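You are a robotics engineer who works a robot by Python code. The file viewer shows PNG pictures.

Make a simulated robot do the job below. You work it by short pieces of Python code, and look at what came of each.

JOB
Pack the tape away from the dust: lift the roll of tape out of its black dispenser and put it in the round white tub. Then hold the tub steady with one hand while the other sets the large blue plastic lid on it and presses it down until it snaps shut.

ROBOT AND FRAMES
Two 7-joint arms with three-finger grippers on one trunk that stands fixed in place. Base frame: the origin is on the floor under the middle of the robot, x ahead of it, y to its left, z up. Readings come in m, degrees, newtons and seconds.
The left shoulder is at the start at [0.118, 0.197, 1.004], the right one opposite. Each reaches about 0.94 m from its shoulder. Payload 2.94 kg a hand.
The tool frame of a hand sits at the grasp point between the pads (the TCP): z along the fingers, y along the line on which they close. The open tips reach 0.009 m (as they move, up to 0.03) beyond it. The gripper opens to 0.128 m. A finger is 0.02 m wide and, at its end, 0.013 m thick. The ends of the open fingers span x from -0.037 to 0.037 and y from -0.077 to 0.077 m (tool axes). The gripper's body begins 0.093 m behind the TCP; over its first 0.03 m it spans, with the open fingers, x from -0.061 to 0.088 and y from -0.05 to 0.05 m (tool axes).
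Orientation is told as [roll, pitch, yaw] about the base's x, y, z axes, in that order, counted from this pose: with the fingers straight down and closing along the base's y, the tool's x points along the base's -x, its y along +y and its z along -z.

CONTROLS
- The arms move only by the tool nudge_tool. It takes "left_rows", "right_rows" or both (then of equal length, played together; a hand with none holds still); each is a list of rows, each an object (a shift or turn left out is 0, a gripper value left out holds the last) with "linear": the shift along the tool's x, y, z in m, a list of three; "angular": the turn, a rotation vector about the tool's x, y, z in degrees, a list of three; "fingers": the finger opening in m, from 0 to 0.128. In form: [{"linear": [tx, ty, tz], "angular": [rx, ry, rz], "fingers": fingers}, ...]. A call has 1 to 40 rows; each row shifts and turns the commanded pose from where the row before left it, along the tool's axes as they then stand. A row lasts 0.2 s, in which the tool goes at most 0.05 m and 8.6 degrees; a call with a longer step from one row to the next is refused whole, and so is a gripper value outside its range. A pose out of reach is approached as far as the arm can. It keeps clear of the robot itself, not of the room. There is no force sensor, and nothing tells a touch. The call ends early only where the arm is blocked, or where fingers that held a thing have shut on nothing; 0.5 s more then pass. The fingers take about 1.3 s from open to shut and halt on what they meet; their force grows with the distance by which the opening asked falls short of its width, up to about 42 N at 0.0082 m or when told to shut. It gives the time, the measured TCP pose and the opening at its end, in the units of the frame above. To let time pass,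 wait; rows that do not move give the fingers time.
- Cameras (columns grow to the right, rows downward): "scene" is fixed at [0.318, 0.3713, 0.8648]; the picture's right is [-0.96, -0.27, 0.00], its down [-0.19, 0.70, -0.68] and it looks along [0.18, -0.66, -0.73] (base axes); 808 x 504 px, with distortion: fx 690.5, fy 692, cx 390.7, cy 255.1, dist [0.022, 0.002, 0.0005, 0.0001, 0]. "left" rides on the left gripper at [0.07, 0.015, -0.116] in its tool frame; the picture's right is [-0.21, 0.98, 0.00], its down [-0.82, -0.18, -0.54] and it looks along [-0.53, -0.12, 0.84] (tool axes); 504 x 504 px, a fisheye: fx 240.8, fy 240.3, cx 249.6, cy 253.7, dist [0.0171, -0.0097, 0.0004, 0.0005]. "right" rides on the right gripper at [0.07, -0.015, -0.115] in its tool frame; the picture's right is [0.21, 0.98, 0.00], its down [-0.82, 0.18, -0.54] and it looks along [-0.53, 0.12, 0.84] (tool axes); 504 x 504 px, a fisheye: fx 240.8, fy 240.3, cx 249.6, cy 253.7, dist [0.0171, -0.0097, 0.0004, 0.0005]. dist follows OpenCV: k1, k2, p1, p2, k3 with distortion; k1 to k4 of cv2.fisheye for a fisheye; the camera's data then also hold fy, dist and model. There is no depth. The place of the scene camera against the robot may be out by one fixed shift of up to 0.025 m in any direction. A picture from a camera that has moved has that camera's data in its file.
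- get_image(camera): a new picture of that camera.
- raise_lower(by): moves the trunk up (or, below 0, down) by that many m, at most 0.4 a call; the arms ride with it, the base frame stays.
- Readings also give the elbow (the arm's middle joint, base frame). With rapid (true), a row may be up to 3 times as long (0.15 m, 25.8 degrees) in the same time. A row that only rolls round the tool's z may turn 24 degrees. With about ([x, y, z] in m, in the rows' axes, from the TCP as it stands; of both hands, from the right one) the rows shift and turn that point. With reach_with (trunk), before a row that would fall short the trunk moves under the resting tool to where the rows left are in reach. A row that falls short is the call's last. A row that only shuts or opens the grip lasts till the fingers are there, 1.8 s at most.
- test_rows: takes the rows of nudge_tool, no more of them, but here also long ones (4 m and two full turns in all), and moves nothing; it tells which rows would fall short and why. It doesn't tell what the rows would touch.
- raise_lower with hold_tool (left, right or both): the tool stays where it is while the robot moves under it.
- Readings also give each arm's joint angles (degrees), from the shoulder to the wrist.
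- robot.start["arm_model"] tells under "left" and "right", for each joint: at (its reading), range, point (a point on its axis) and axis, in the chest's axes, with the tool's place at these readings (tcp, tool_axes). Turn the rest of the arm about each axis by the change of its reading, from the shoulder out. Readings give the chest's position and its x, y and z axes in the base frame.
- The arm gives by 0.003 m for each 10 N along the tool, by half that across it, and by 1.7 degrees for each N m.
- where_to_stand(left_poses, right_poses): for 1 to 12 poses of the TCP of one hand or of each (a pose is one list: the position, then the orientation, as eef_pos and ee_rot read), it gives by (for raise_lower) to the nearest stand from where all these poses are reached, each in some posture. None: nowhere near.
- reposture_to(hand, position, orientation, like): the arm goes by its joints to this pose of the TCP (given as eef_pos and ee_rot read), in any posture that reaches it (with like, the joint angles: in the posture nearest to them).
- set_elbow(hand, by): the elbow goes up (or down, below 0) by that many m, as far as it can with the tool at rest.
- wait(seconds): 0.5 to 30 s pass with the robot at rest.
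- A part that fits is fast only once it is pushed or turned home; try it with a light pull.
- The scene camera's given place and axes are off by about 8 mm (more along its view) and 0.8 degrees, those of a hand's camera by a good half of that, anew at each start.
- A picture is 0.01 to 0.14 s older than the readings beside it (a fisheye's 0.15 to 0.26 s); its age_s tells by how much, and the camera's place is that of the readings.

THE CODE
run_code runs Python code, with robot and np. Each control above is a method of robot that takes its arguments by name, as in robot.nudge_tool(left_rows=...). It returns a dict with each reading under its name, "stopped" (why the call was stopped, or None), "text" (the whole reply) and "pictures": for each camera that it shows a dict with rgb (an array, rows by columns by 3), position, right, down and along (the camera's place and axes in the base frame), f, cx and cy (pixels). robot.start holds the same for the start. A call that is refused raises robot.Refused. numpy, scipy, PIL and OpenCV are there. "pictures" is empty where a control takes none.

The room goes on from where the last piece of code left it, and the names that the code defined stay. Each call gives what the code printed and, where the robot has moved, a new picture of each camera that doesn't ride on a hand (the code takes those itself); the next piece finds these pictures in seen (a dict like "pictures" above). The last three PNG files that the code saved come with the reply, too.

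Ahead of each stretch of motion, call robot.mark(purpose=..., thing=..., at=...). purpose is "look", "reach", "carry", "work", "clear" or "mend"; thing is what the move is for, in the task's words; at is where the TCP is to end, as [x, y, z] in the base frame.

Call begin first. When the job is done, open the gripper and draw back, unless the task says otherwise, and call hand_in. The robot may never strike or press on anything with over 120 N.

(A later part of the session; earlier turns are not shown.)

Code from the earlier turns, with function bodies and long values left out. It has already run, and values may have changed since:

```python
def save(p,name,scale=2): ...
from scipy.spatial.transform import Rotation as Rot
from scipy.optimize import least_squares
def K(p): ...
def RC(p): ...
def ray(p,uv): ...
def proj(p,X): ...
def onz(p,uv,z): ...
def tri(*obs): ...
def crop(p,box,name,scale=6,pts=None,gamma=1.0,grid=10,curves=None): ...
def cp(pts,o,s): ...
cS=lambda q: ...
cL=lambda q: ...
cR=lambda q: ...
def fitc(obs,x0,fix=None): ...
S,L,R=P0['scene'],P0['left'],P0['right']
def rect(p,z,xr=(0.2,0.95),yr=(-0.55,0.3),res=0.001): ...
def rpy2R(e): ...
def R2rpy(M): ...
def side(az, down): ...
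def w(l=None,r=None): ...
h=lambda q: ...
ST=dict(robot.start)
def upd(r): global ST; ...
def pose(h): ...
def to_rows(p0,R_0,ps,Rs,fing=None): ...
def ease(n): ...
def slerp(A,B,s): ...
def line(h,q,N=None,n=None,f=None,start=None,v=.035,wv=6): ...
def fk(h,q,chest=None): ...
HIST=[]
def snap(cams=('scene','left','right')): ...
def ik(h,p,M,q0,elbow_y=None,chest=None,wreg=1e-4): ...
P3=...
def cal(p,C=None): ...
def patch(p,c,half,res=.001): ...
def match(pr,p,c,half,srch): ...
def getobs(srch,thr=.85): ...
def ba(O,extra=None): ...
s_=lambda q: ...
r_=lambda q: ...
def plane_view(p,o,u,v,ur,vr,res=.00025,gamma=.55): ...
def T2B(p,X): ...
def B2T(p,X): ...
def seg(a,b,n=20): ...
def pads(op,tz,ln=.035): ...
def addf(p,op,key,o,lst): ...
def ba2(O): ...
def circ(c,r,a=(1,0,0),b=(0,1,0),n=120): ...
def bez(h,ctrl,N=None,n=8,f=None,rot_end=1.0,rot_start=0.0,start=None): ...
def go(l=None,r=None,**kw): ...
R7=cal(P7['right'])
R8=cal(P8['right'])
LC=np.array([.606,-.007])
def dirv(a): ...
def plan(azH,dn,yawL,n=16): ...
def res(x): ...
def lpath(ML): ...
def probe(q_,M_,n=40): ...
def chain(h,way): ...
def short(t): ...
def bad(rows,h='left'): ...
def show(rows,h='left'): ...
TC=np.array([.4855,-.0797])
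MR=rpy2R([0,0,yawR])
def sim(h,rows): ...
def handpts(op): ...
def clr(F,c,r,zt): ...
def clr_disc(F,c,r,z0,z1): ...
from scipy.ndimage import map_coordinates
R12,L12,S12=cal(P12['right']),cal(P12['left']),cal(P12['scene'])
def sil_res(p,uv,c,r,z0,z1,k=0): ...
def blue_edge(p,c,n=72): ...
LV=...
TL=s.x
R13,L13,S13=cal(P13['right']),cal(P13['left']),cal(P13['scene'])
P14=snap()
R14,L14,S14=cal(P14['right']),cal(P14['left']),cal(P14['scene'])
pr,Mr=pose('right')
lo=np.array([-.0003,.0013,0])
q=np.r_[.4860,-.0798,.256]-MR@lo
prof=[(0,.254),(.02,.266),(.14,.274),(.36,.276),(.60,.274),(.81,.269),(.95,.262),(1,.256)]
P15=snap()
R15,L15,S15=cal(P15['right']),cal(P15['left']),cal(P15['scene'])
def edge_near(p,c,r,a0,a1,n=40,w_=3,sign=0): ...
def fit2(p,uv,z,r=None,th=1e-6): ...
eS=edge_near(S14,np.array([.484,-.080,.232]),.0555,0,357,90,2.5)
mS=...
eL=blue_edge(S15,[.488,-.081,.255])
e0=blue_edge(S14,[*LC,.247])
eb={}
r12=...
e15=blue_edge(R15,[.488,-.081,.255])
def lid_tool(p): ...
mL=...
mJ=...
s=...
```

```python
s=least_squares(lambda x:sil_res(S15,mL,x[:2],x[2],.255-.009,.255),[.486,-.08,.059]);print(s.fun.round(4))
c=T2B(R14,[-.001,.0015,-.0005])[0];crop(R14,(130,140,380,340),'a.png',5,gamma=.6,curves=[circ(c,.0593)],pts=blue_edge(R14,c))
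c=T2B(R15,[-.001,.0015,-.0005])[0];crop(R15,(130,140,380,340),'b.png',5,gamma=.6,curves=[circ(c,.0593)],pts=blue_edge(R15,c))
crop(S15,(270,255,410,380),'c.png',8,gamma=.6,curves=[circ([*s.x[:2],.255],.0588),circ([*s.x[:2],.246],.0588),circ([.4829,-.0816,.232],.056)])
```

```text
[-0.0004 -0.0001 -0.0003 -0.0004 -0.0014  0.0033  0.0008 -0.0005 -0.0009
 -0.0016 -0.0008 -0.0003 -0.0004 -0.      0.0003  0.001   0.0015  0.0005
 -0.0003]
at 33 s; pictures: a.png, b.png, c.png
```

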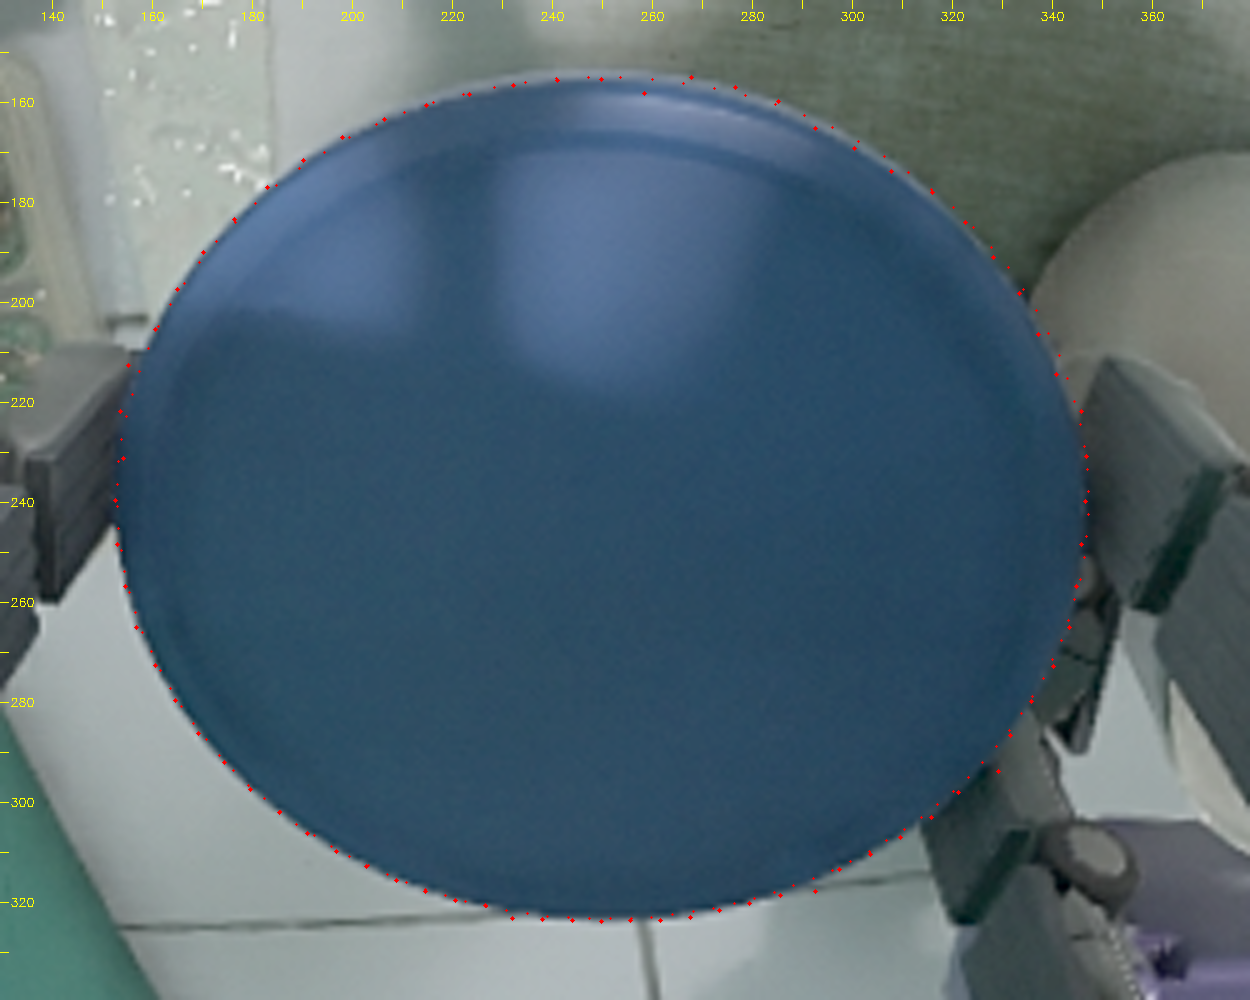

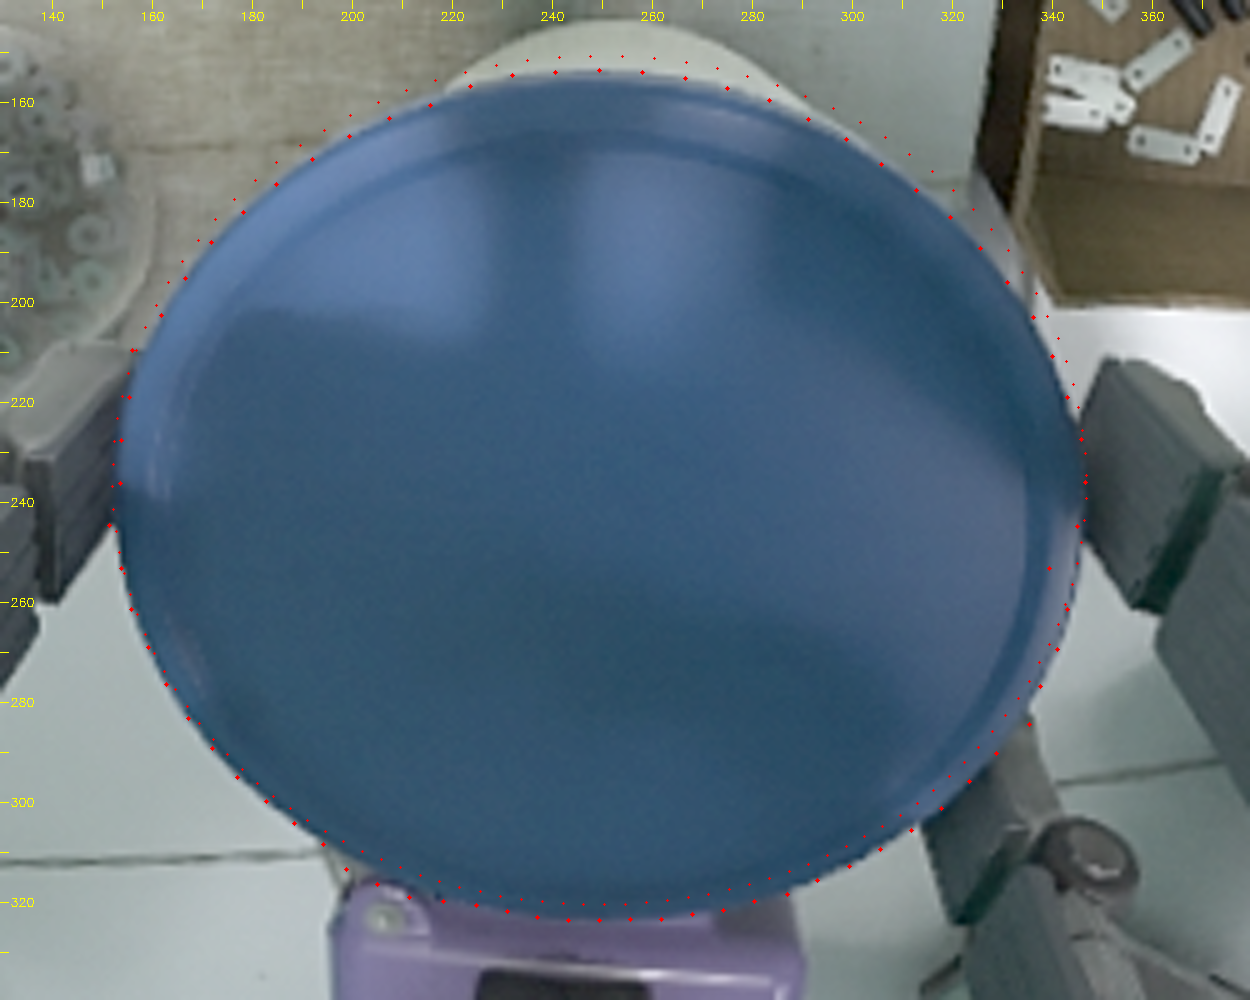

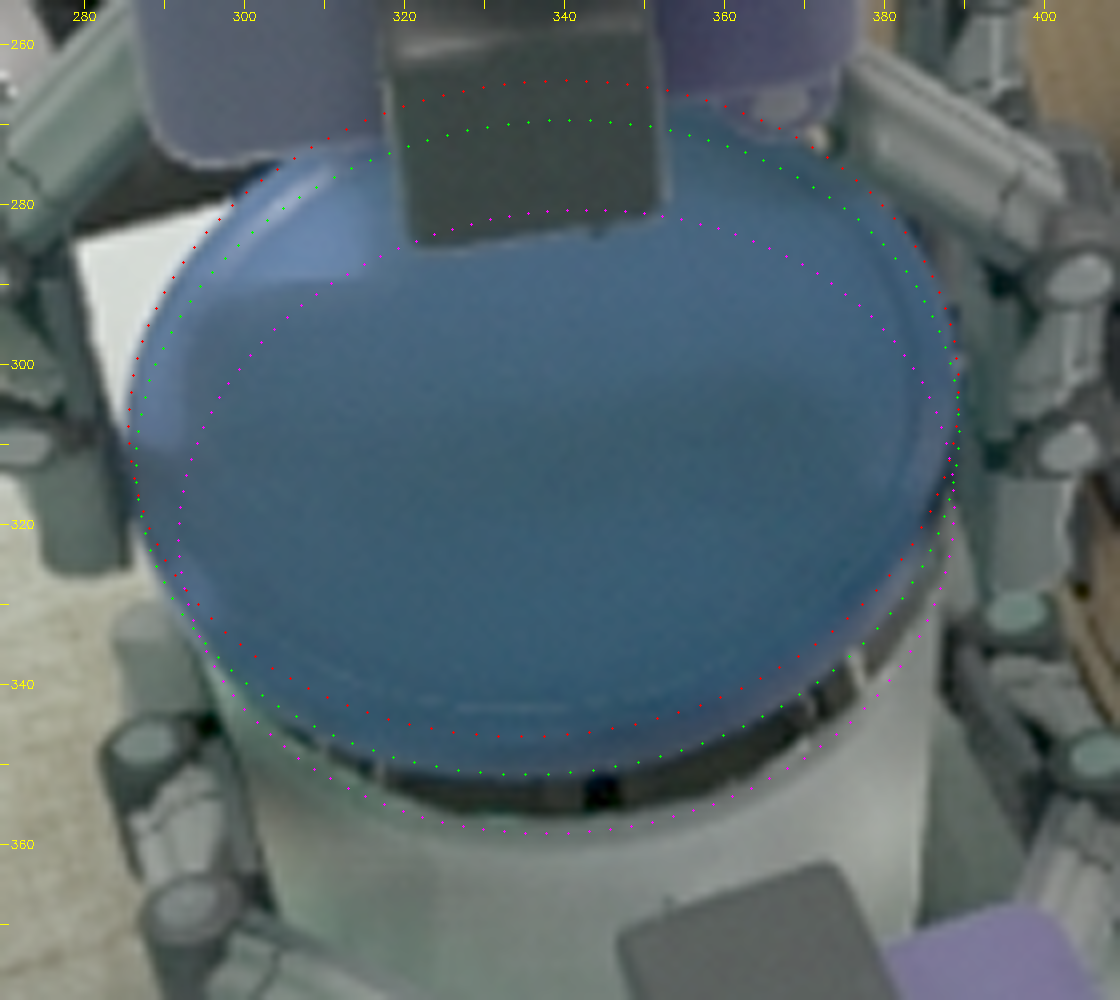

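```python
MOUNT={}
for h_ in ('left','right'):
    p=P14[h_];tp,tM=p['tool'];MOUNT[h_]=(tM.T@(p['position']-tp),tM.T@RC(p))
def toolpose(p):
    t,Mc=MOUNT[p['name']];M=RC(p)@Mc.T;return p['position']-M@t,M
def snap(cams=('scene','left','right')):
    o={}
    for c in cams:
        p=robot.get_image(camera=c)['pictures'][c];p['name']=c;o[c]=p
        if c!='scene':
            p['tool']=toolpose(p);ST[c+'_eef_pos']=p['tool'][0];ST[c+'_ee_rot']=R2rpy(p['tool'][1])
    HIST.append(o);return o
def avgsnap(n=4):
    A=[snap() for _ in range(n)];o=A[-1]
    for c in o:o[c]['rgb']=np.mean([a[c]['rgb'] for a in A],0).round().astype(np.uint8)
    return o
P16=avgsnap();R16,L16,S16=cal(P16['right']),cal(P16['left']),cal(P16['scene']);print(pose('right')[0],ST['right_ee_rot'])
def tilted(p,c,tilt):
    M=Rot.from_rotvec([tilt[0],tilt[1],0]).as_matrix();q=dict(p);q['position']=c+M.T@(p['position']-c)
    for k in ('right','down','along'):q[k]=M.T@p[k]
    return q
def lidfit(p,e,c0,r=.0593,zfix=None):
    f=lambda x:np.r_[sil_res(tilted(p,x[:3],x[3:]),e,x[:2],r,x[2]-.009,x[2]),0 if zfix is None else 10*(x[2]-zfix)]
    s=least_squares(f,[*c0,0,0],loss='soft_l1',f_scale=.0002);return s.x[:3].round(4),np.degrees(s.x[3:]).round(1),np.median(abs(s.fun)).round(5)
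for n_,p,c in [('R12',R12,[*LC,.247]),('R13',R13,[*LC,.247]),('R14',R14,[*LC,.247]),('R15',R15,[.485,-.078,.256]),('R16',R16,[.485,-.078,.256])]:print(n_,lidfit(p,blue_edge(p,c,180),c))
print('S0',lidfit(cal(S),LV[4][2],[*LC,.247],.0587,.247));print('S15',lidfit(S15,np.delete(mL,[4,5],0),[.485,-.08,.256],.059,.256))
c=np.array([.4852,-.0827,.2567])
crop(S16,(270,255,410,380),'c.png',8,gamma=.5)
crop(L16,(150,290,400,400),'b.png',6,gamma=.5,curves=[circ([.4872,-.0795,.2505],.0593),circ([.4872,-.0795,.2595],.0593),circ(TL,.0558)])
```

```text
[ 0.48762269 -0.07938099  0.25599728] [ 2.82433422e-01 -2.30583962e-02  1.15199802e+02]
R12 (array([ 0.6078, -0.0053,  0.2474]), array([-1.7, -0.6]), np.float64(0.00022))
R13 (array([ 0.6079, -0.0059,  0.2468]), array([-1. , -0.8]), np.float64(0.0003))
R14 (array([ 0.6074, -0.0061,  0.2477]), array([-1.6,  0.5]), np.float64(0.00026))
R15 (array([ 0.4861, -0.078 ,  0.2568]), array([-1.2,  1.2]), np.float64(0.00016))
R16 (array([ 0.4861, -0.078 ,  0.2568]), array([-1.2,  1.3]), np.float64(0.00015))
S0 (array([ 0.6063, -0.0088,  0.247 ]), array([ 0.4, -0. ]), np.float64(0.00011))
S15 (array([ 0.486 , -0.0834,  0.256 ]), array([-3.2,  1.9]), np.float64(0.00024))
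at 33 s; pictures: c.png, b.png
```

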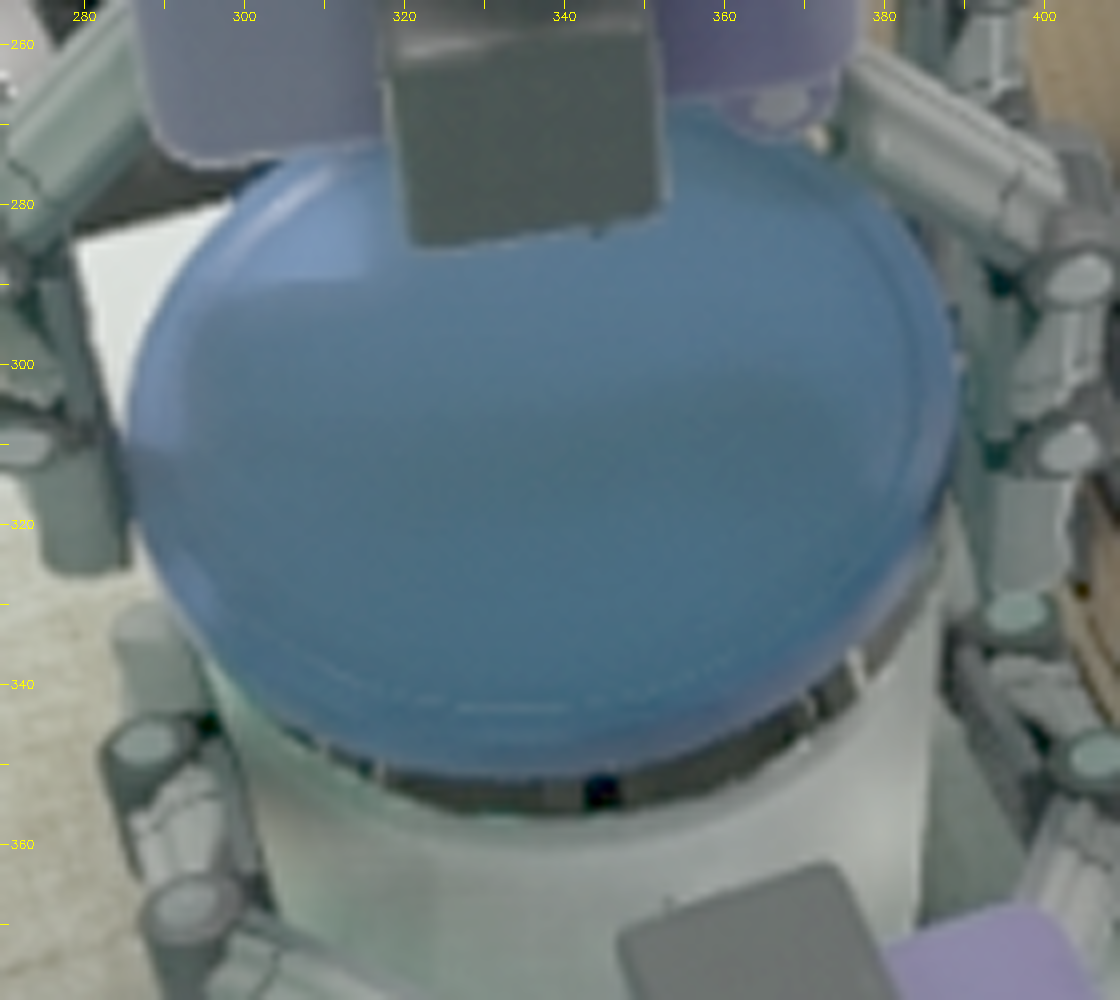

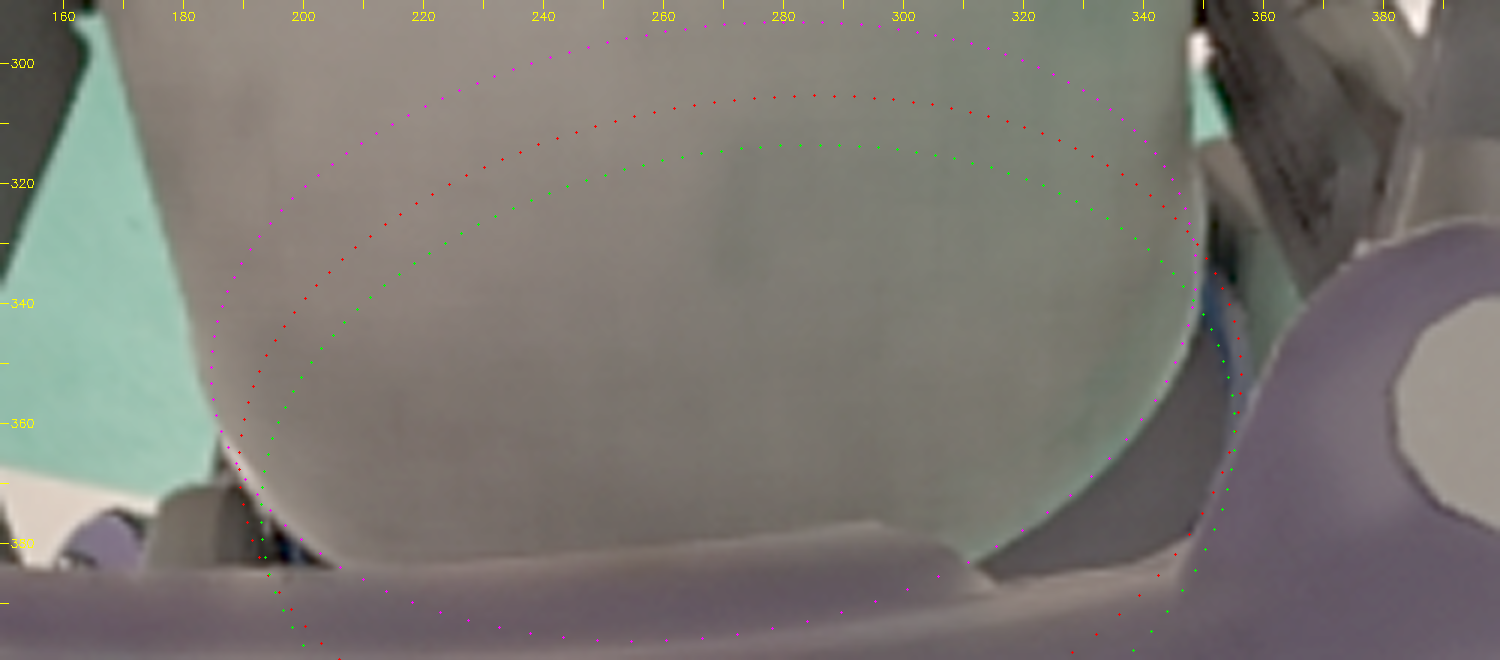

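```python
pr,Mr=pose('right')
MP=Rot.from_rotvec(-1.8*dirv(115),degrees=True).as_matrix()@Mr
q=np.array([.4846,-.0805,.2435])
robot.mark(purpose='carry',thing='large blue plastic lid',at=q.tolist())
go(r=to_rows(pr,Mr,[np.r_[q[:2],.250],q],[MP,MP]))
P17=avgsnap();R17,L17,S17=cal(P17['right']),cal(P17['left']),cal(P17['scene']);print(pose('right')[0],ST['right_ee_rot'])
c=pose('right')[0];print(lidfit(R17,blue_edge(R17,c,180),c))
e=edge_near(R17,np.array([.4839,-.0812,.126]),.0498,-105,-25,30,4,-1);s=least_squares(lambda x:sil_res(R17,e,x[:2],.0563,.126,.232,.0495),[.484,-.08]);print(s.x,s.fun.std())
crop(R17,(130,125,380,340),'a.png',4,gamma=.6,pts=e,curves=[circ([*s.x,.232],.0563)])
crop(S17,(270,255,410,380),'c.png',8,gamma=.5,curves=[circ([.4829,-.0816,.232],.056)])
crop(L17,(150,290,400,400),'b.png',6,gamma=.5)
```

```text
None clock: 33.8
left_eef_pos: [0.4826, -0.0789, 0.1766]
left_ee_rot: [-10.8, -74.7, -45.2]
left_opening: 0.1049
left_joint angles: [43.2, 29.3, -46.3, 77.5, 5.9, 18.2, 10.0]
left_elbow: [0.1882, 0.3219, 0.4464]
right_eef_pos: [0.4851, -0.0823, 0.2441]
right_ee_rot: [-1.5, 0.2, 115.2]
right_opening: 0.117
right_joint angles: [76.7, 54.2, -67.7, 113.4, 42.6, -78.2, -36.2]
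right_elbow: [0.3966, -0.3989, 0.5703]
right joints allow a turn about the tool's z of: [230.0, -80.0]
trunk travel left (down, up): [-0.011, 0.536]
chest position: [0.1511, -0.0, 0.8118]
chest axes: [[0.6733, -0.0001, -0.7394], [0.0, 1.0, -0.0001], [0.7394, 0.0, 0.6733]]
[ 0.48444904 -0.07909663  0.24448627] [ -1.41140517   0.33324669 115.20134918]
(array([ 0.4828, -0.0778,  0.2453]), array([-0. , -0.6]), np.float64(0.00026))
[ 0.48539035 -0.07754138] 0.0004951312375082822
at 34 s; pictures: scene, a.png, c.png, b.png
```

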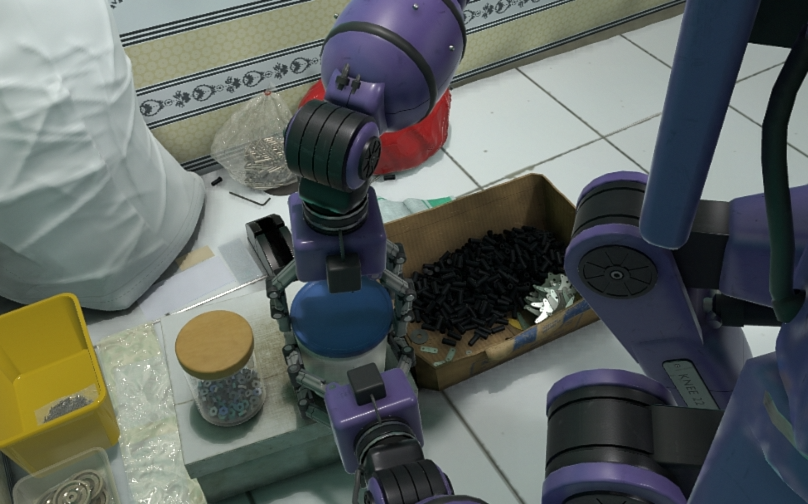

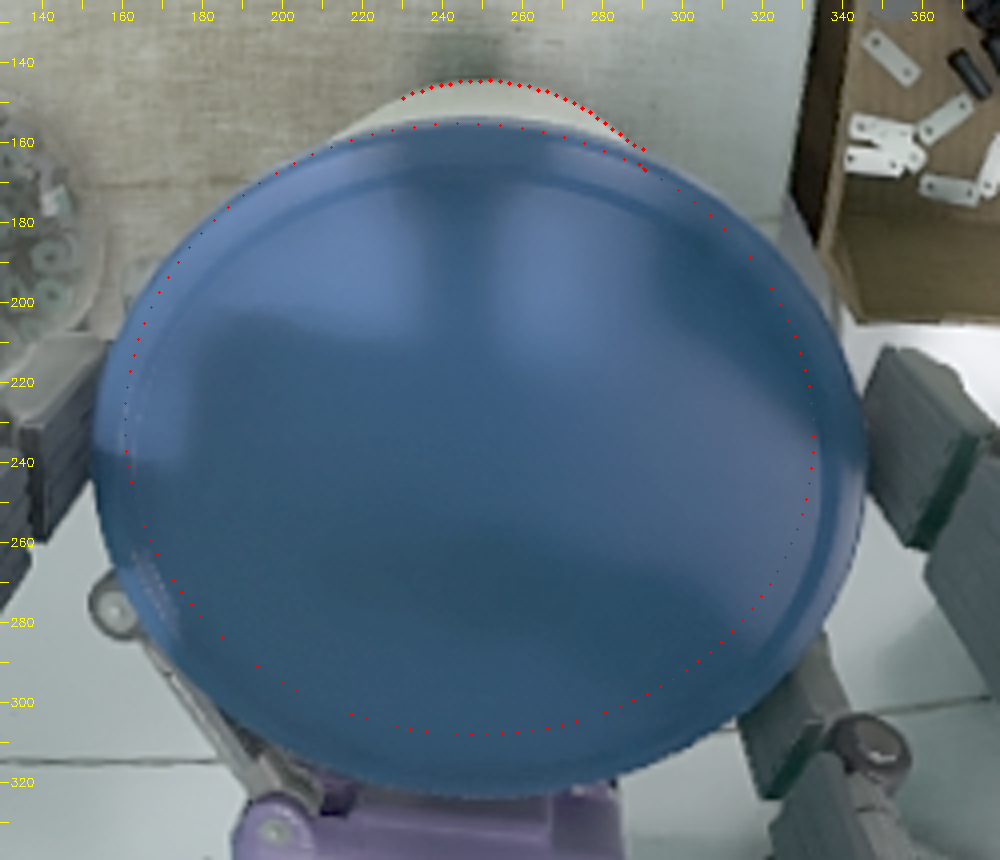

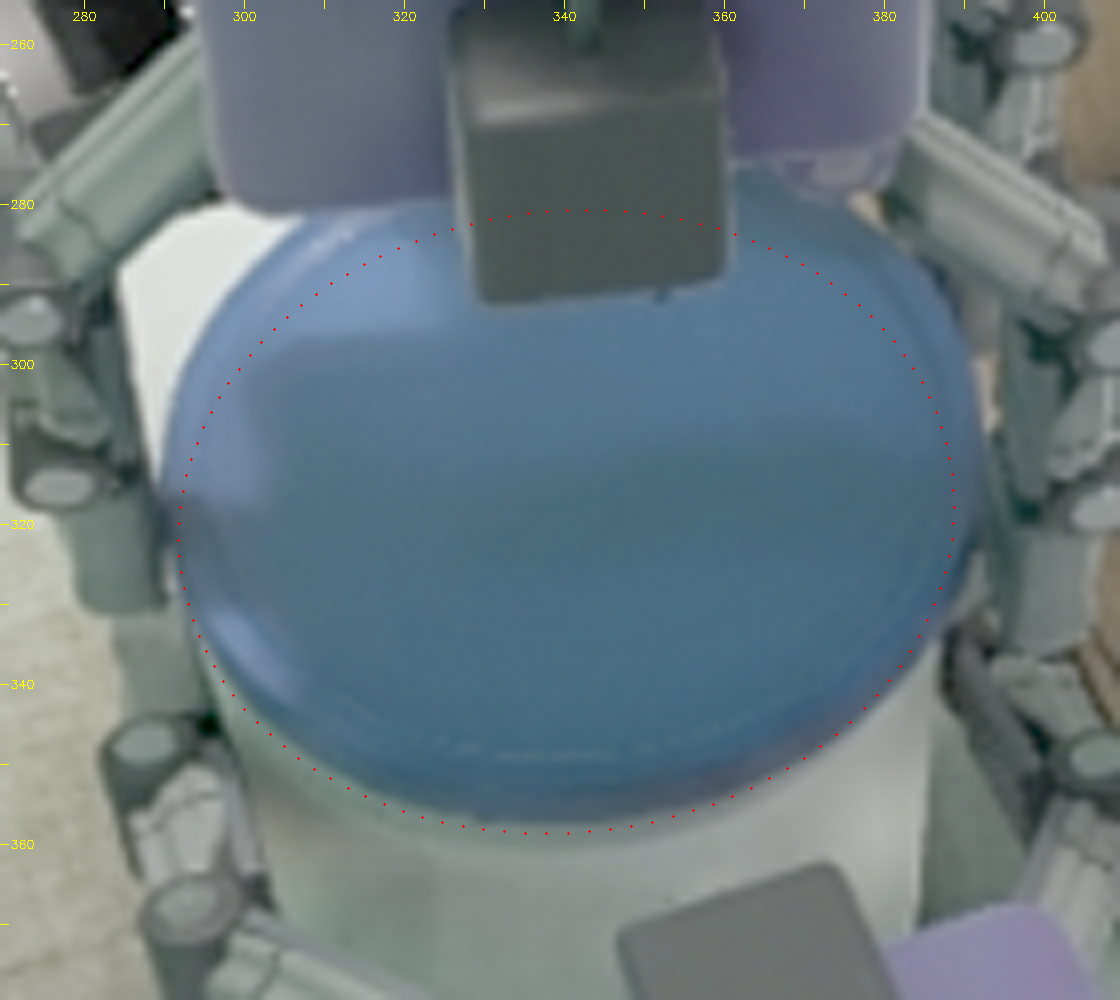

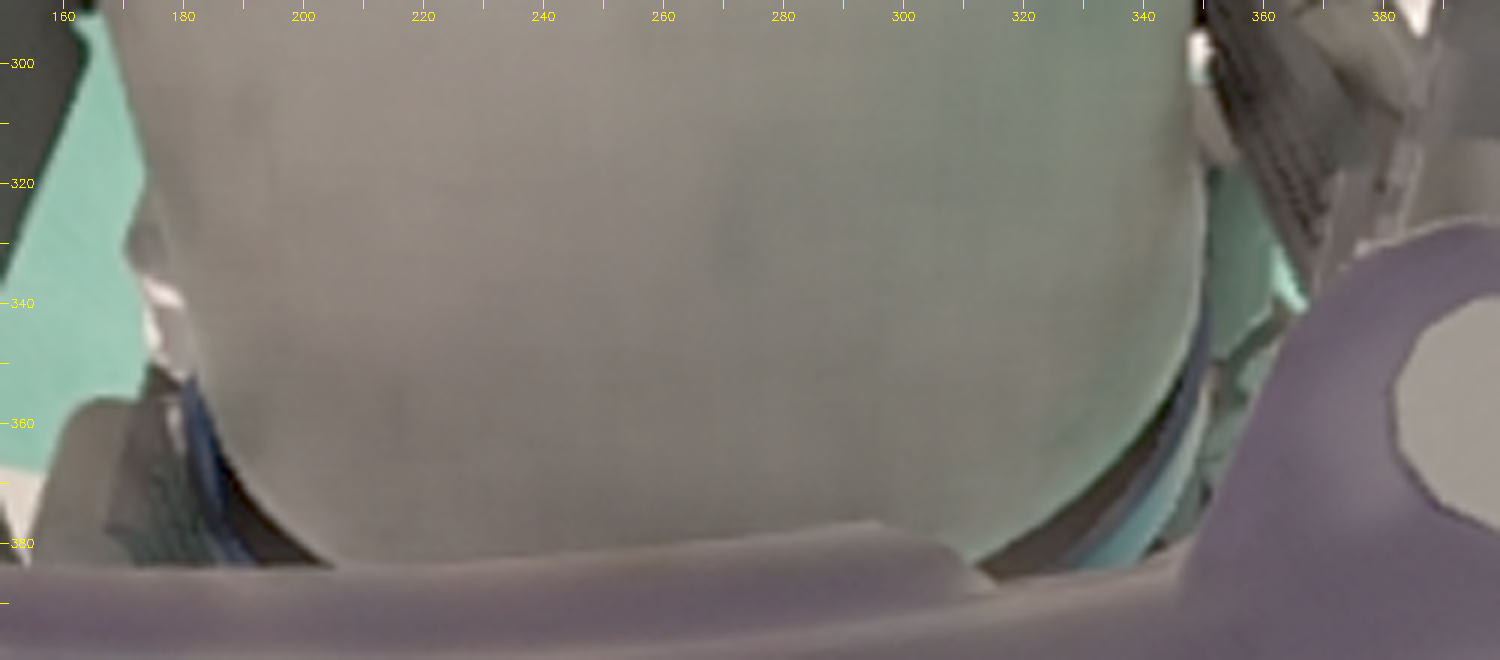

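```python
cl=lambda q:cp(q,(150,290),6);cs=lambda q:cp(q,(270,255),8)
tr_=cl([(200,390),(222,450),(265,515),(332,565),(975,565),(1060,510),(1140,440),(1185,370),(1200,300)])
li_=cl([(222,480),(232,520),(255,562),(1040,565),(1110,505),(1165,435),(1188,385)])
lo_=cl([(181,400),(188,470),(205,520),(232,562),(1063,565),(1130,508),(1185,435),(1207,360),(1210,315)])
so_=cs([(163,490),(175,395),(215,310),(275,243),(905,235),(955,320),(980,410),(981,490),(958,585),(900,680),(800,762),(680,812),(560,826),(440,816),(330,772),(245,700),(190,610)])
def cr(p,uv,c,r):X_=onz(p,uv,c[2]);return np.linalg.norm(X_[:,:2]-c[:2],axis=1)-r
s=least_squares(lambda x:np.r_[cr(L17,tr_,x,.056),.1*(x-TL)],TL);TLf=s.x;print('tub left',TLf,s.fun.round(4))
TS=np.array([.4829,-.0816,.232])
for th in (.008,.01,.012):
    def res(x):
        dd=x[:3];c=TS+dd
        return np.r_[cr(L17,lo_,TLf+dd,x[3]),cr(L17,li_,TLf+dd,x[4]),sil_res(S17,so_,c[:2],x[3],c[2],c[2]+th)]
    s=least_squares(res,[0,0,.002,.059,.057]);print(th,(s.x*1000).round(1),s.fun.std().round(5))
e=edge_near(R17,np.array([.4855,-.079,.126]),.0498,-100,-32,30,2,-1);s=least_squares(lambda x:sil_res(R17,e,x[:2],.0563,.126,.232,.0495),[.484,-.08]);print(s.x,s.fun.std())
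s=least_squares(lambda x:sil_res(cal(S),LV[4][2],x[:2],x[2],.247-x[3],.247),[*LC,.059,.009],loss='soft_l1',f_scale=.0003);print('lid in first scene',s.x)
s=least_squares(lambda x:sil_res(cal(P3['left']),LV[3][2],x[:2],x[2],.247-x[3],.247),[*LC,.059,.009],loss='soft_l1',f_scale=.0003);print('lid in left',s.x)
```

```text
tub left [ 0.48450602 -0.07935436  0.23351155] [ 0.0004 -0.0002  0.     -0.0003  0.0001 -0.0001  0.0003  0.0003 -0.0004
 -0.0001  0.0002 -0.0002]
0.008 [-1.4 -1.1  5.8 58.9 56.9] 0.0006
0.01 [-1.7 -0.6  5.7 58.5 56.5] 0.0005
0.012 [-2.  -0.1  5.5 58.2 56.2] 0.00045
[ 0.485219  -0.0776741] 0.0002998531906079692
lid in first scene [ 0.60604222 -0.00840448  0.05894073  0.00758161]
lid in left [ 0.60996704 -0.00941985  0.05947194  0.00781095]
at 34 s; pictures: none, as the robot has not moved
```

```python
def rel(h,vs,f=None):
    M=pose(h)[1];rows=[{'linear':(M.T@np.array(v,float)).tolist()} for v in vs]
    if f is not None:rows[0]['fingers']=f
    return rows
def look():
    global Pn,Rn,Ln,Sn
    Pn=avgsnap(3);Rn,Ln,Sn=cal(Pn['right']),cal(Pn['left']),cal(Pn['scene']);c=pose('right')[0];print(c.round(4),np.round(ST['right_ee_rot'],1))
    f=lidfit(Rn,blue_edge(Rn,[.484,-.079,min(c[2],.236)],180),[.484,-.079,min(c[2],.236)]);print(f,B2T(Rn,f[0]).round(4))
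    crop(Rn,(100,125,410,360),'a.png',3,gamma=.6)
    crop(Sn,(265,255,420,390),'c.png',7,gamma=.5,curves=[circ([.4829,-.0816,.232],.056)])
    crop(Ln,(150,290,400,400),'b.png',6,gamma=.5)
robot.mark(purpose='carry',thing='large blue plastic lid',at=(pose('right')[0]+[.0017,.0007,-.011]).tolist())
go(r=rel('right',[(.0017,.0007,-.003),(0,0,-.004),(0,0,-.004)]))
look();P18=Pn
```

```text
None clock: 34.8
left_eef_pos: [0.4827, -0.0788, 0.1761]
left_ee_rot: [-10.6, -74.7, -45.3]
left_opening: 0.1049
left_joint angles: [43.2, 29.3, -46.3, 77.4, 5.9, 18.1, 10.0]
left_elbow: [0.1882, 0.3219, 0.4464]
right_eef_pos: [0.4872, -0.0796, 0.2352]
right_ee_rot: [-1.4, 0.8, 115.3]
right_opening: 0.117
right_joint angles: [76.6, 53.2, -68.0, 111.8, 41.9, -78.1, -36.5]
right_elbow: [0.3959, -0.3931, 0.5633]
right joints allow a turn about the tool's z of: [230.0, -80.0]
trunk travel left (down, up): [-0.011, 0.536]
chest position: [0.1509, -0.0, 0.8118]
chest axes: [[0.6735, 0.0, -0.7392], [0.0, 1.0, 0.0], [0.7392, 0.0, 0.6735]]
[ 0.486  -0.08    0.2366] [ -1.3   0.9 115.3]
(array([ 0.4843, -0.0786,  0.2374]), array([-1. , -0.7]), np.float64(0.00021)) [[-0.002   0.0009 -0.0008]]
at 35 s; pictures: scene, a.png, c.png, b.png
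```

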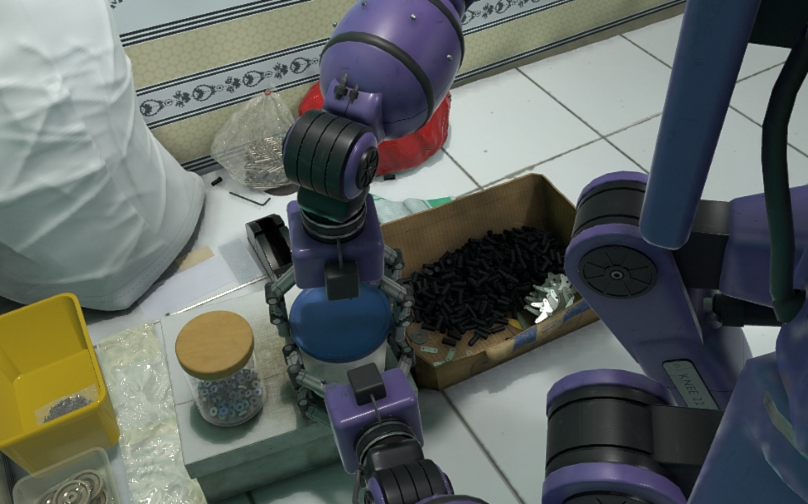

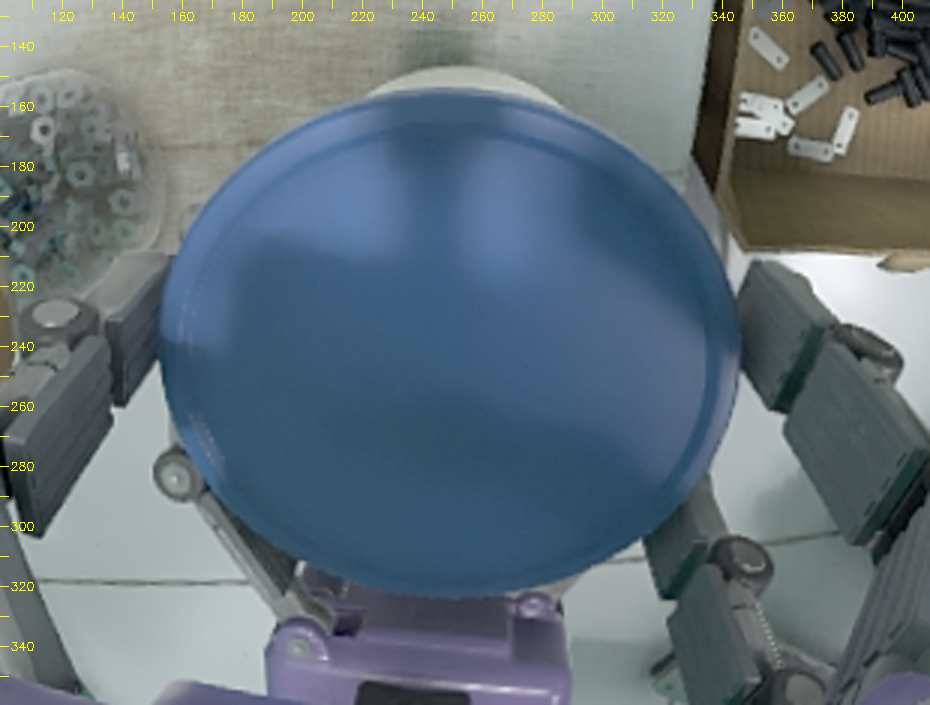

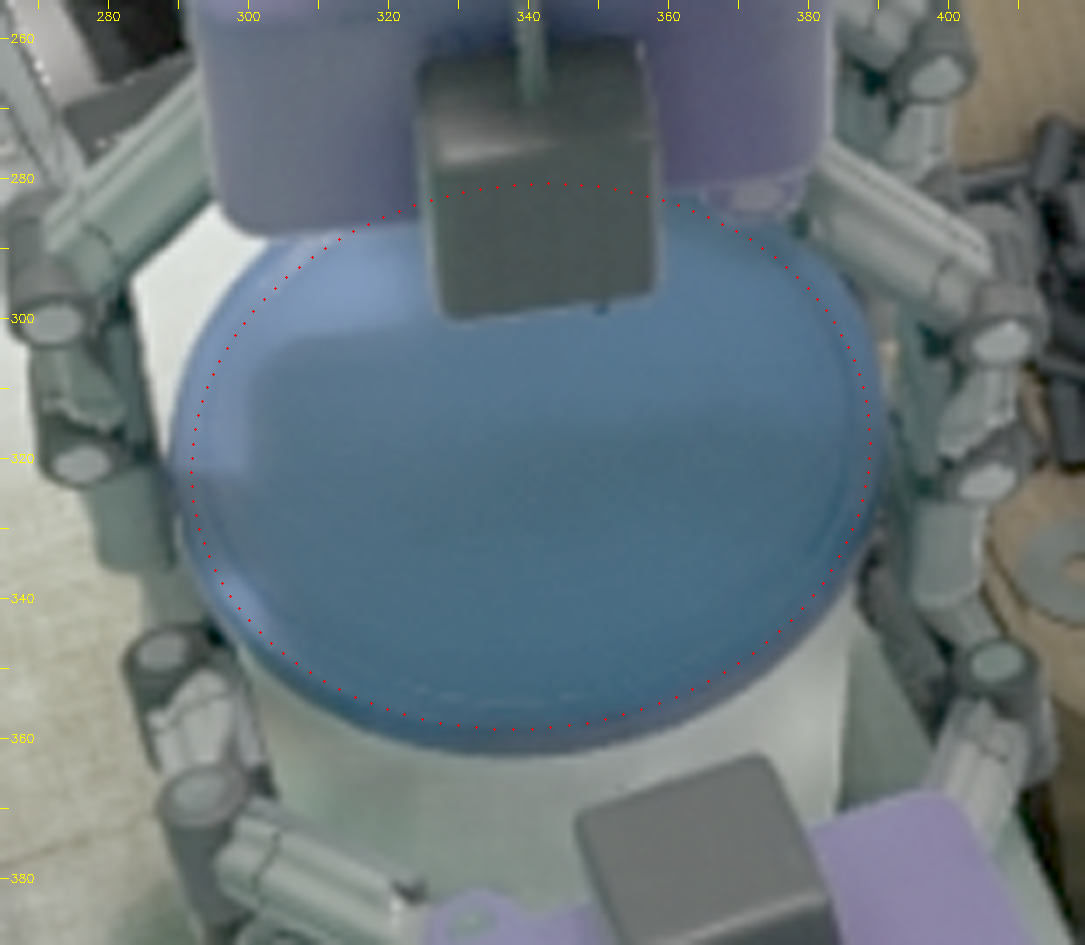

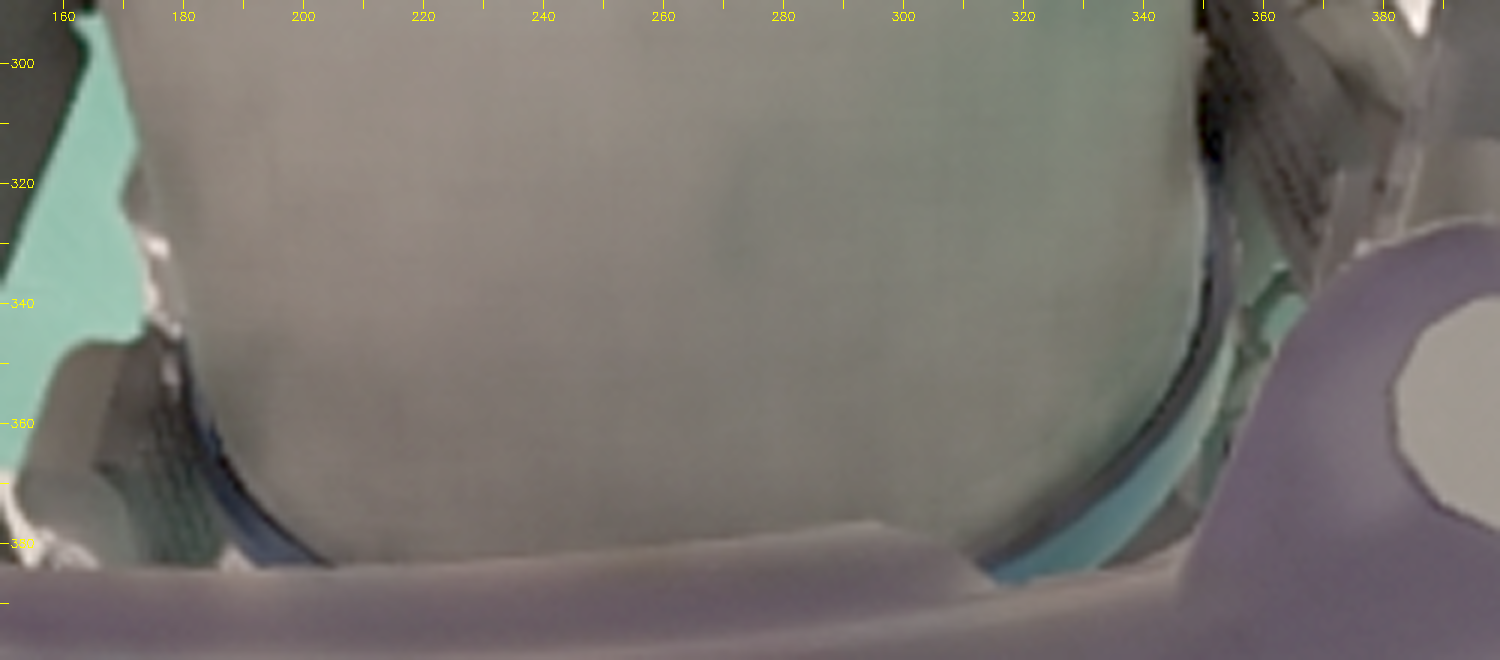

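```python
robot.mark(purpose='work',thing='large blue plastic lid',at=[.486,-.080,.232])
go(r=rel('right',[(0,0,-.004),(0,0,-.004),(0,0,-.003)]))
look();P19=Pn
```

```text
None clock: 35.7
left_eef_pos: [0.4828, -0.0766, 0.1741]
left_ee_rot: [-11.2, -74.7, -44.7]
left_opening: 0.1049
left_joint angles: [43.3, 29.3, -46.4, 77.0, 6.0, 18.6, 10.2]
left_elbow: [0.1921, 0.3187, 0.4471]
right_eef_pos: [0.4874, -0.0815, 0.2314]
right_ee_rot: [-1.4, -0.2, 115.3]
right_opening: 0.117
right_joint angles: [76.2, 53.4, -67.8, 111.0, 42.2, -76.4, -37.4]
right_elbow: [0.3932, -0.3946, 0.5617]
right joints allow a turn about the tool's z of: [220.0, -80.0]
trunk travel left (down, up): [-0.011, 0.536]
chest position: [0.1509, -0.0016, 0.8112]
chest axes: [[0.674, -0.0001, -0.7387], [0.0, 1.0, -0.0001], [0.7387, 0.0, 0.674]]
[ 0.4863 -0.0792  0.2328] [-1.500e+00 -1.000e-01  1.152e+02]
(array([ 0.4848, -0.0778,  0.2338]), array([0.1, 0.1]), np.float64(0.00025)) [[-0.0019  0.0007 -0.001 ]]
at 36 s; pictures: scene, a.png, c.png, b.png
```

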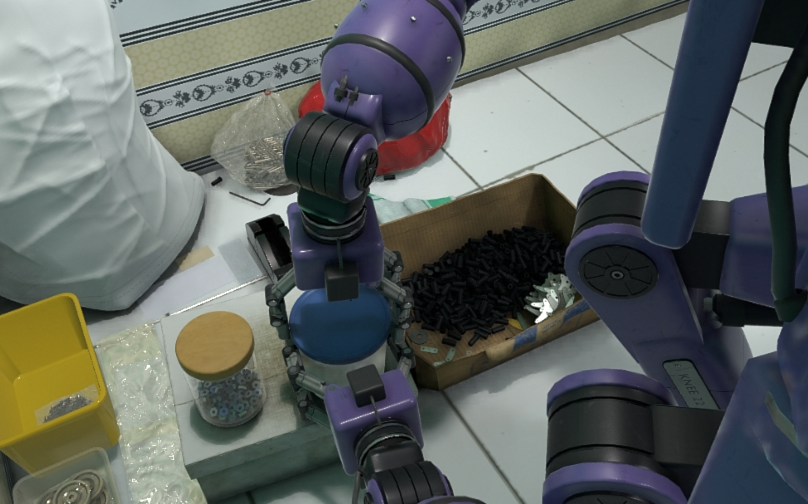

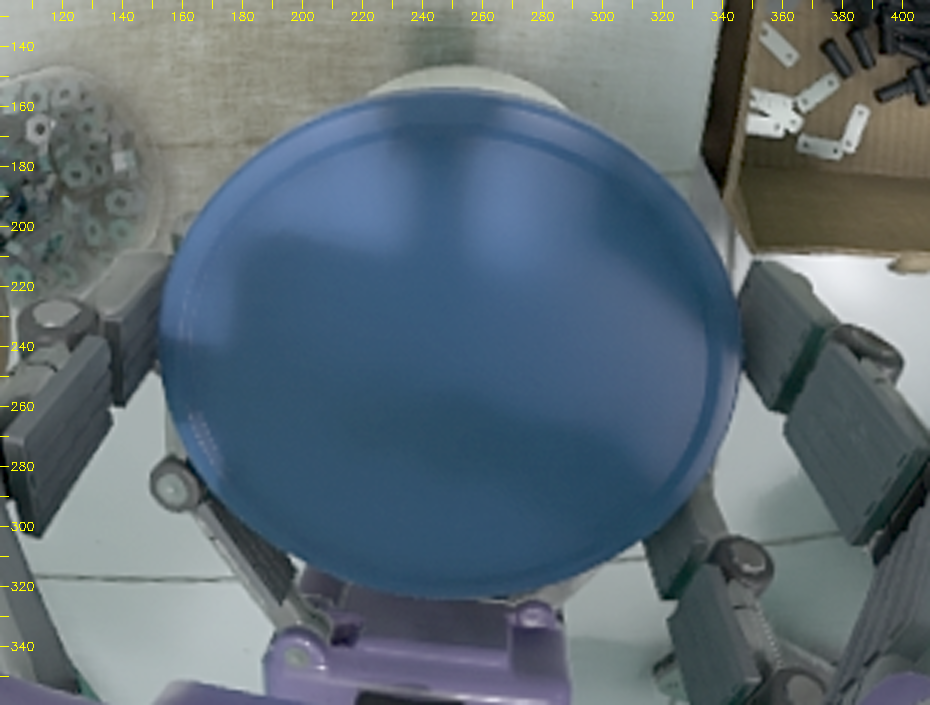

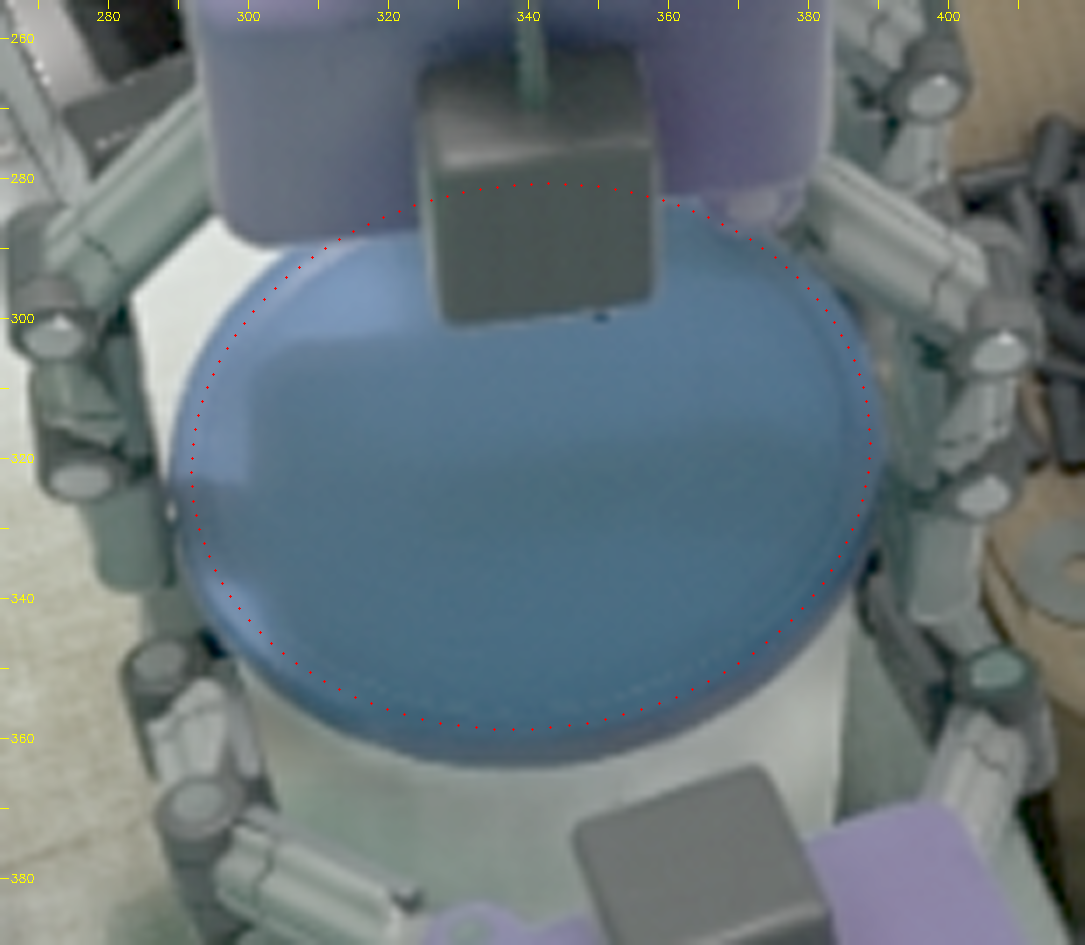

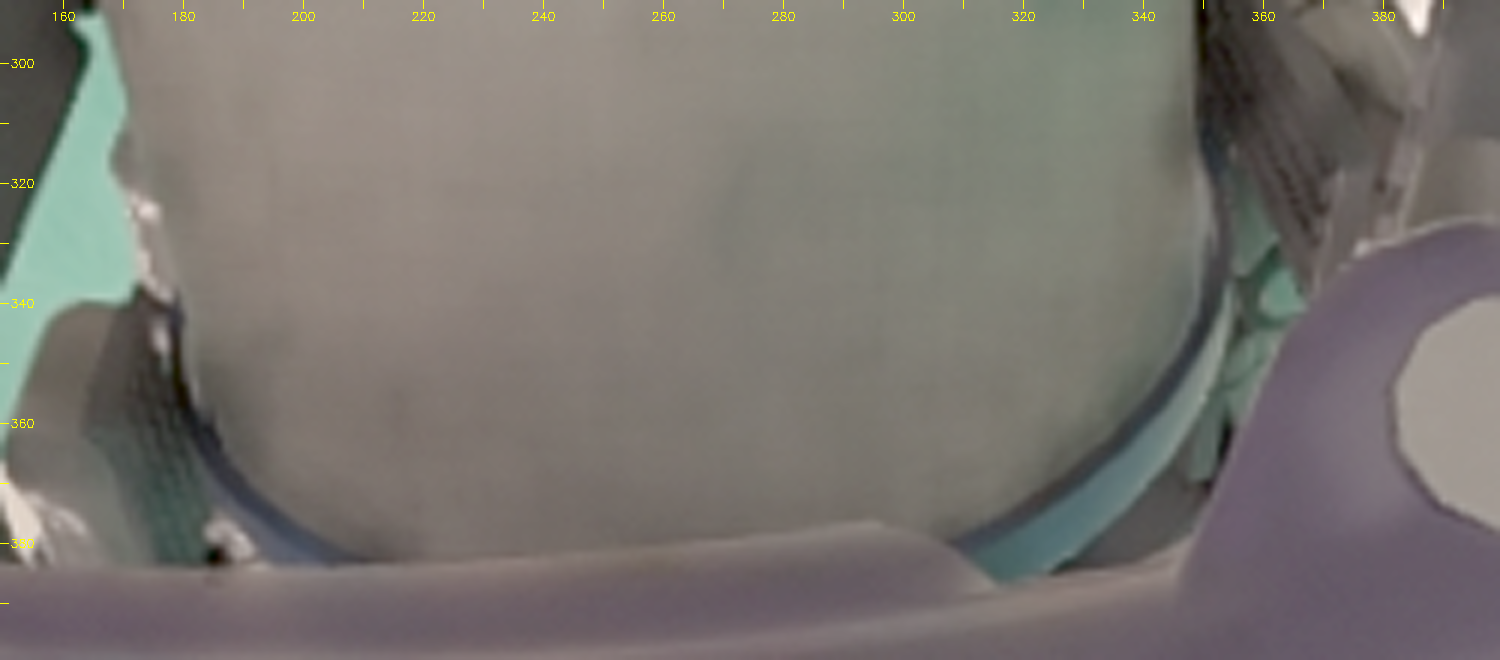

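```python
robot.mark(purpose='work',thing='large blue plastic lid',at=[.486,-.080,.234])
o1=go(r=rel('right',[(0,0,.003),(0,0,.003)]))
if o1['right_eef_pos'][2]<.2328:
    o2=go(r=rel('right',[(0,0,.004),(0,0,.0035)]))
look();P20=Pn
```

```text
None clock: 36.4
left_eef_pos: [0.4836, -0.0768, 0.1749]
left_ee_rot: [-10.7, -74.7, -45.1]
left_opening: 0.1049
left_joint angles: [43.2, 29.3, -46.3, 77.3, 5.9, 18.3, 10.0]
left_elbow: [0.1903, 0.3217, 0.4442]
right_eef_pos: [0.4872, -0.0805, 0.2311]
right_ee_rot: [-1.6, -0.2, 115.4]
right_opening: 0.117
right_joint angles: [76.2, 53.4, -67.8, 111.2, 42.1, -76.5, -37.2]
right_elbow: [0.3907, -0.3958, 0.5667]
right joints allow a turn about the tool's z of: [220.0, -80.0]
trunk travel left (down, up): [-0.011, 0.536]
chest position: [0.1514, -0.0016, 0.8111]
chest axes: [[0.6736, 0.0, -0.7391], [0.0, 1.0, 0.0], [0.7391, 0.0, 0.6736]]
None clock: 37.3
left_eef_pos: [0.483, -0.0781, 0.1776]
left_ee_rot: [-11.1, -74.9, -44.8]
left_opening: 0.1049
left_joint angles: [43.1, 29.3, -46.2, 77.6, 5.9, 18.4, 10.0]
left_elbow: [0.1903, 0.3217, 0.4442]
right_eef_pos: [0.4872, -0.0818, 0.2336]
right_ee_rot: [-1.6, 0.1, 115.2]
right_opening: 0.117
right_joint angles: [76.2, 53.6, -67.8, 111.7, 42.0, -77.1, -36.9]
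right_elbow: [0.3907, -0.3958, 0.5667]
right joints allow a turn about the tool's z of: [230.0, -80.0]
trunk travel left (down, up): [-0.011, 0.536]
chest position: [0.1517, -0.0003, 0.8111]
chest axes: [[0.6733, 0.0, -0.7393], [0.0, 1.0, 0.0], [0.7393, 0.0, 0.6733]]
[ 0.486  -0.0791  0.2343] [ -1.5   0.2 115.2]
(array([ 0.4845, -0.0778,  0.2354]), array([-0.1, -0. ]), np.float64(0.00022)) [[-0.0018  0.0008 -0.0011]]
at 39 s; pictures: scene, a.png, c.png, b.png
```

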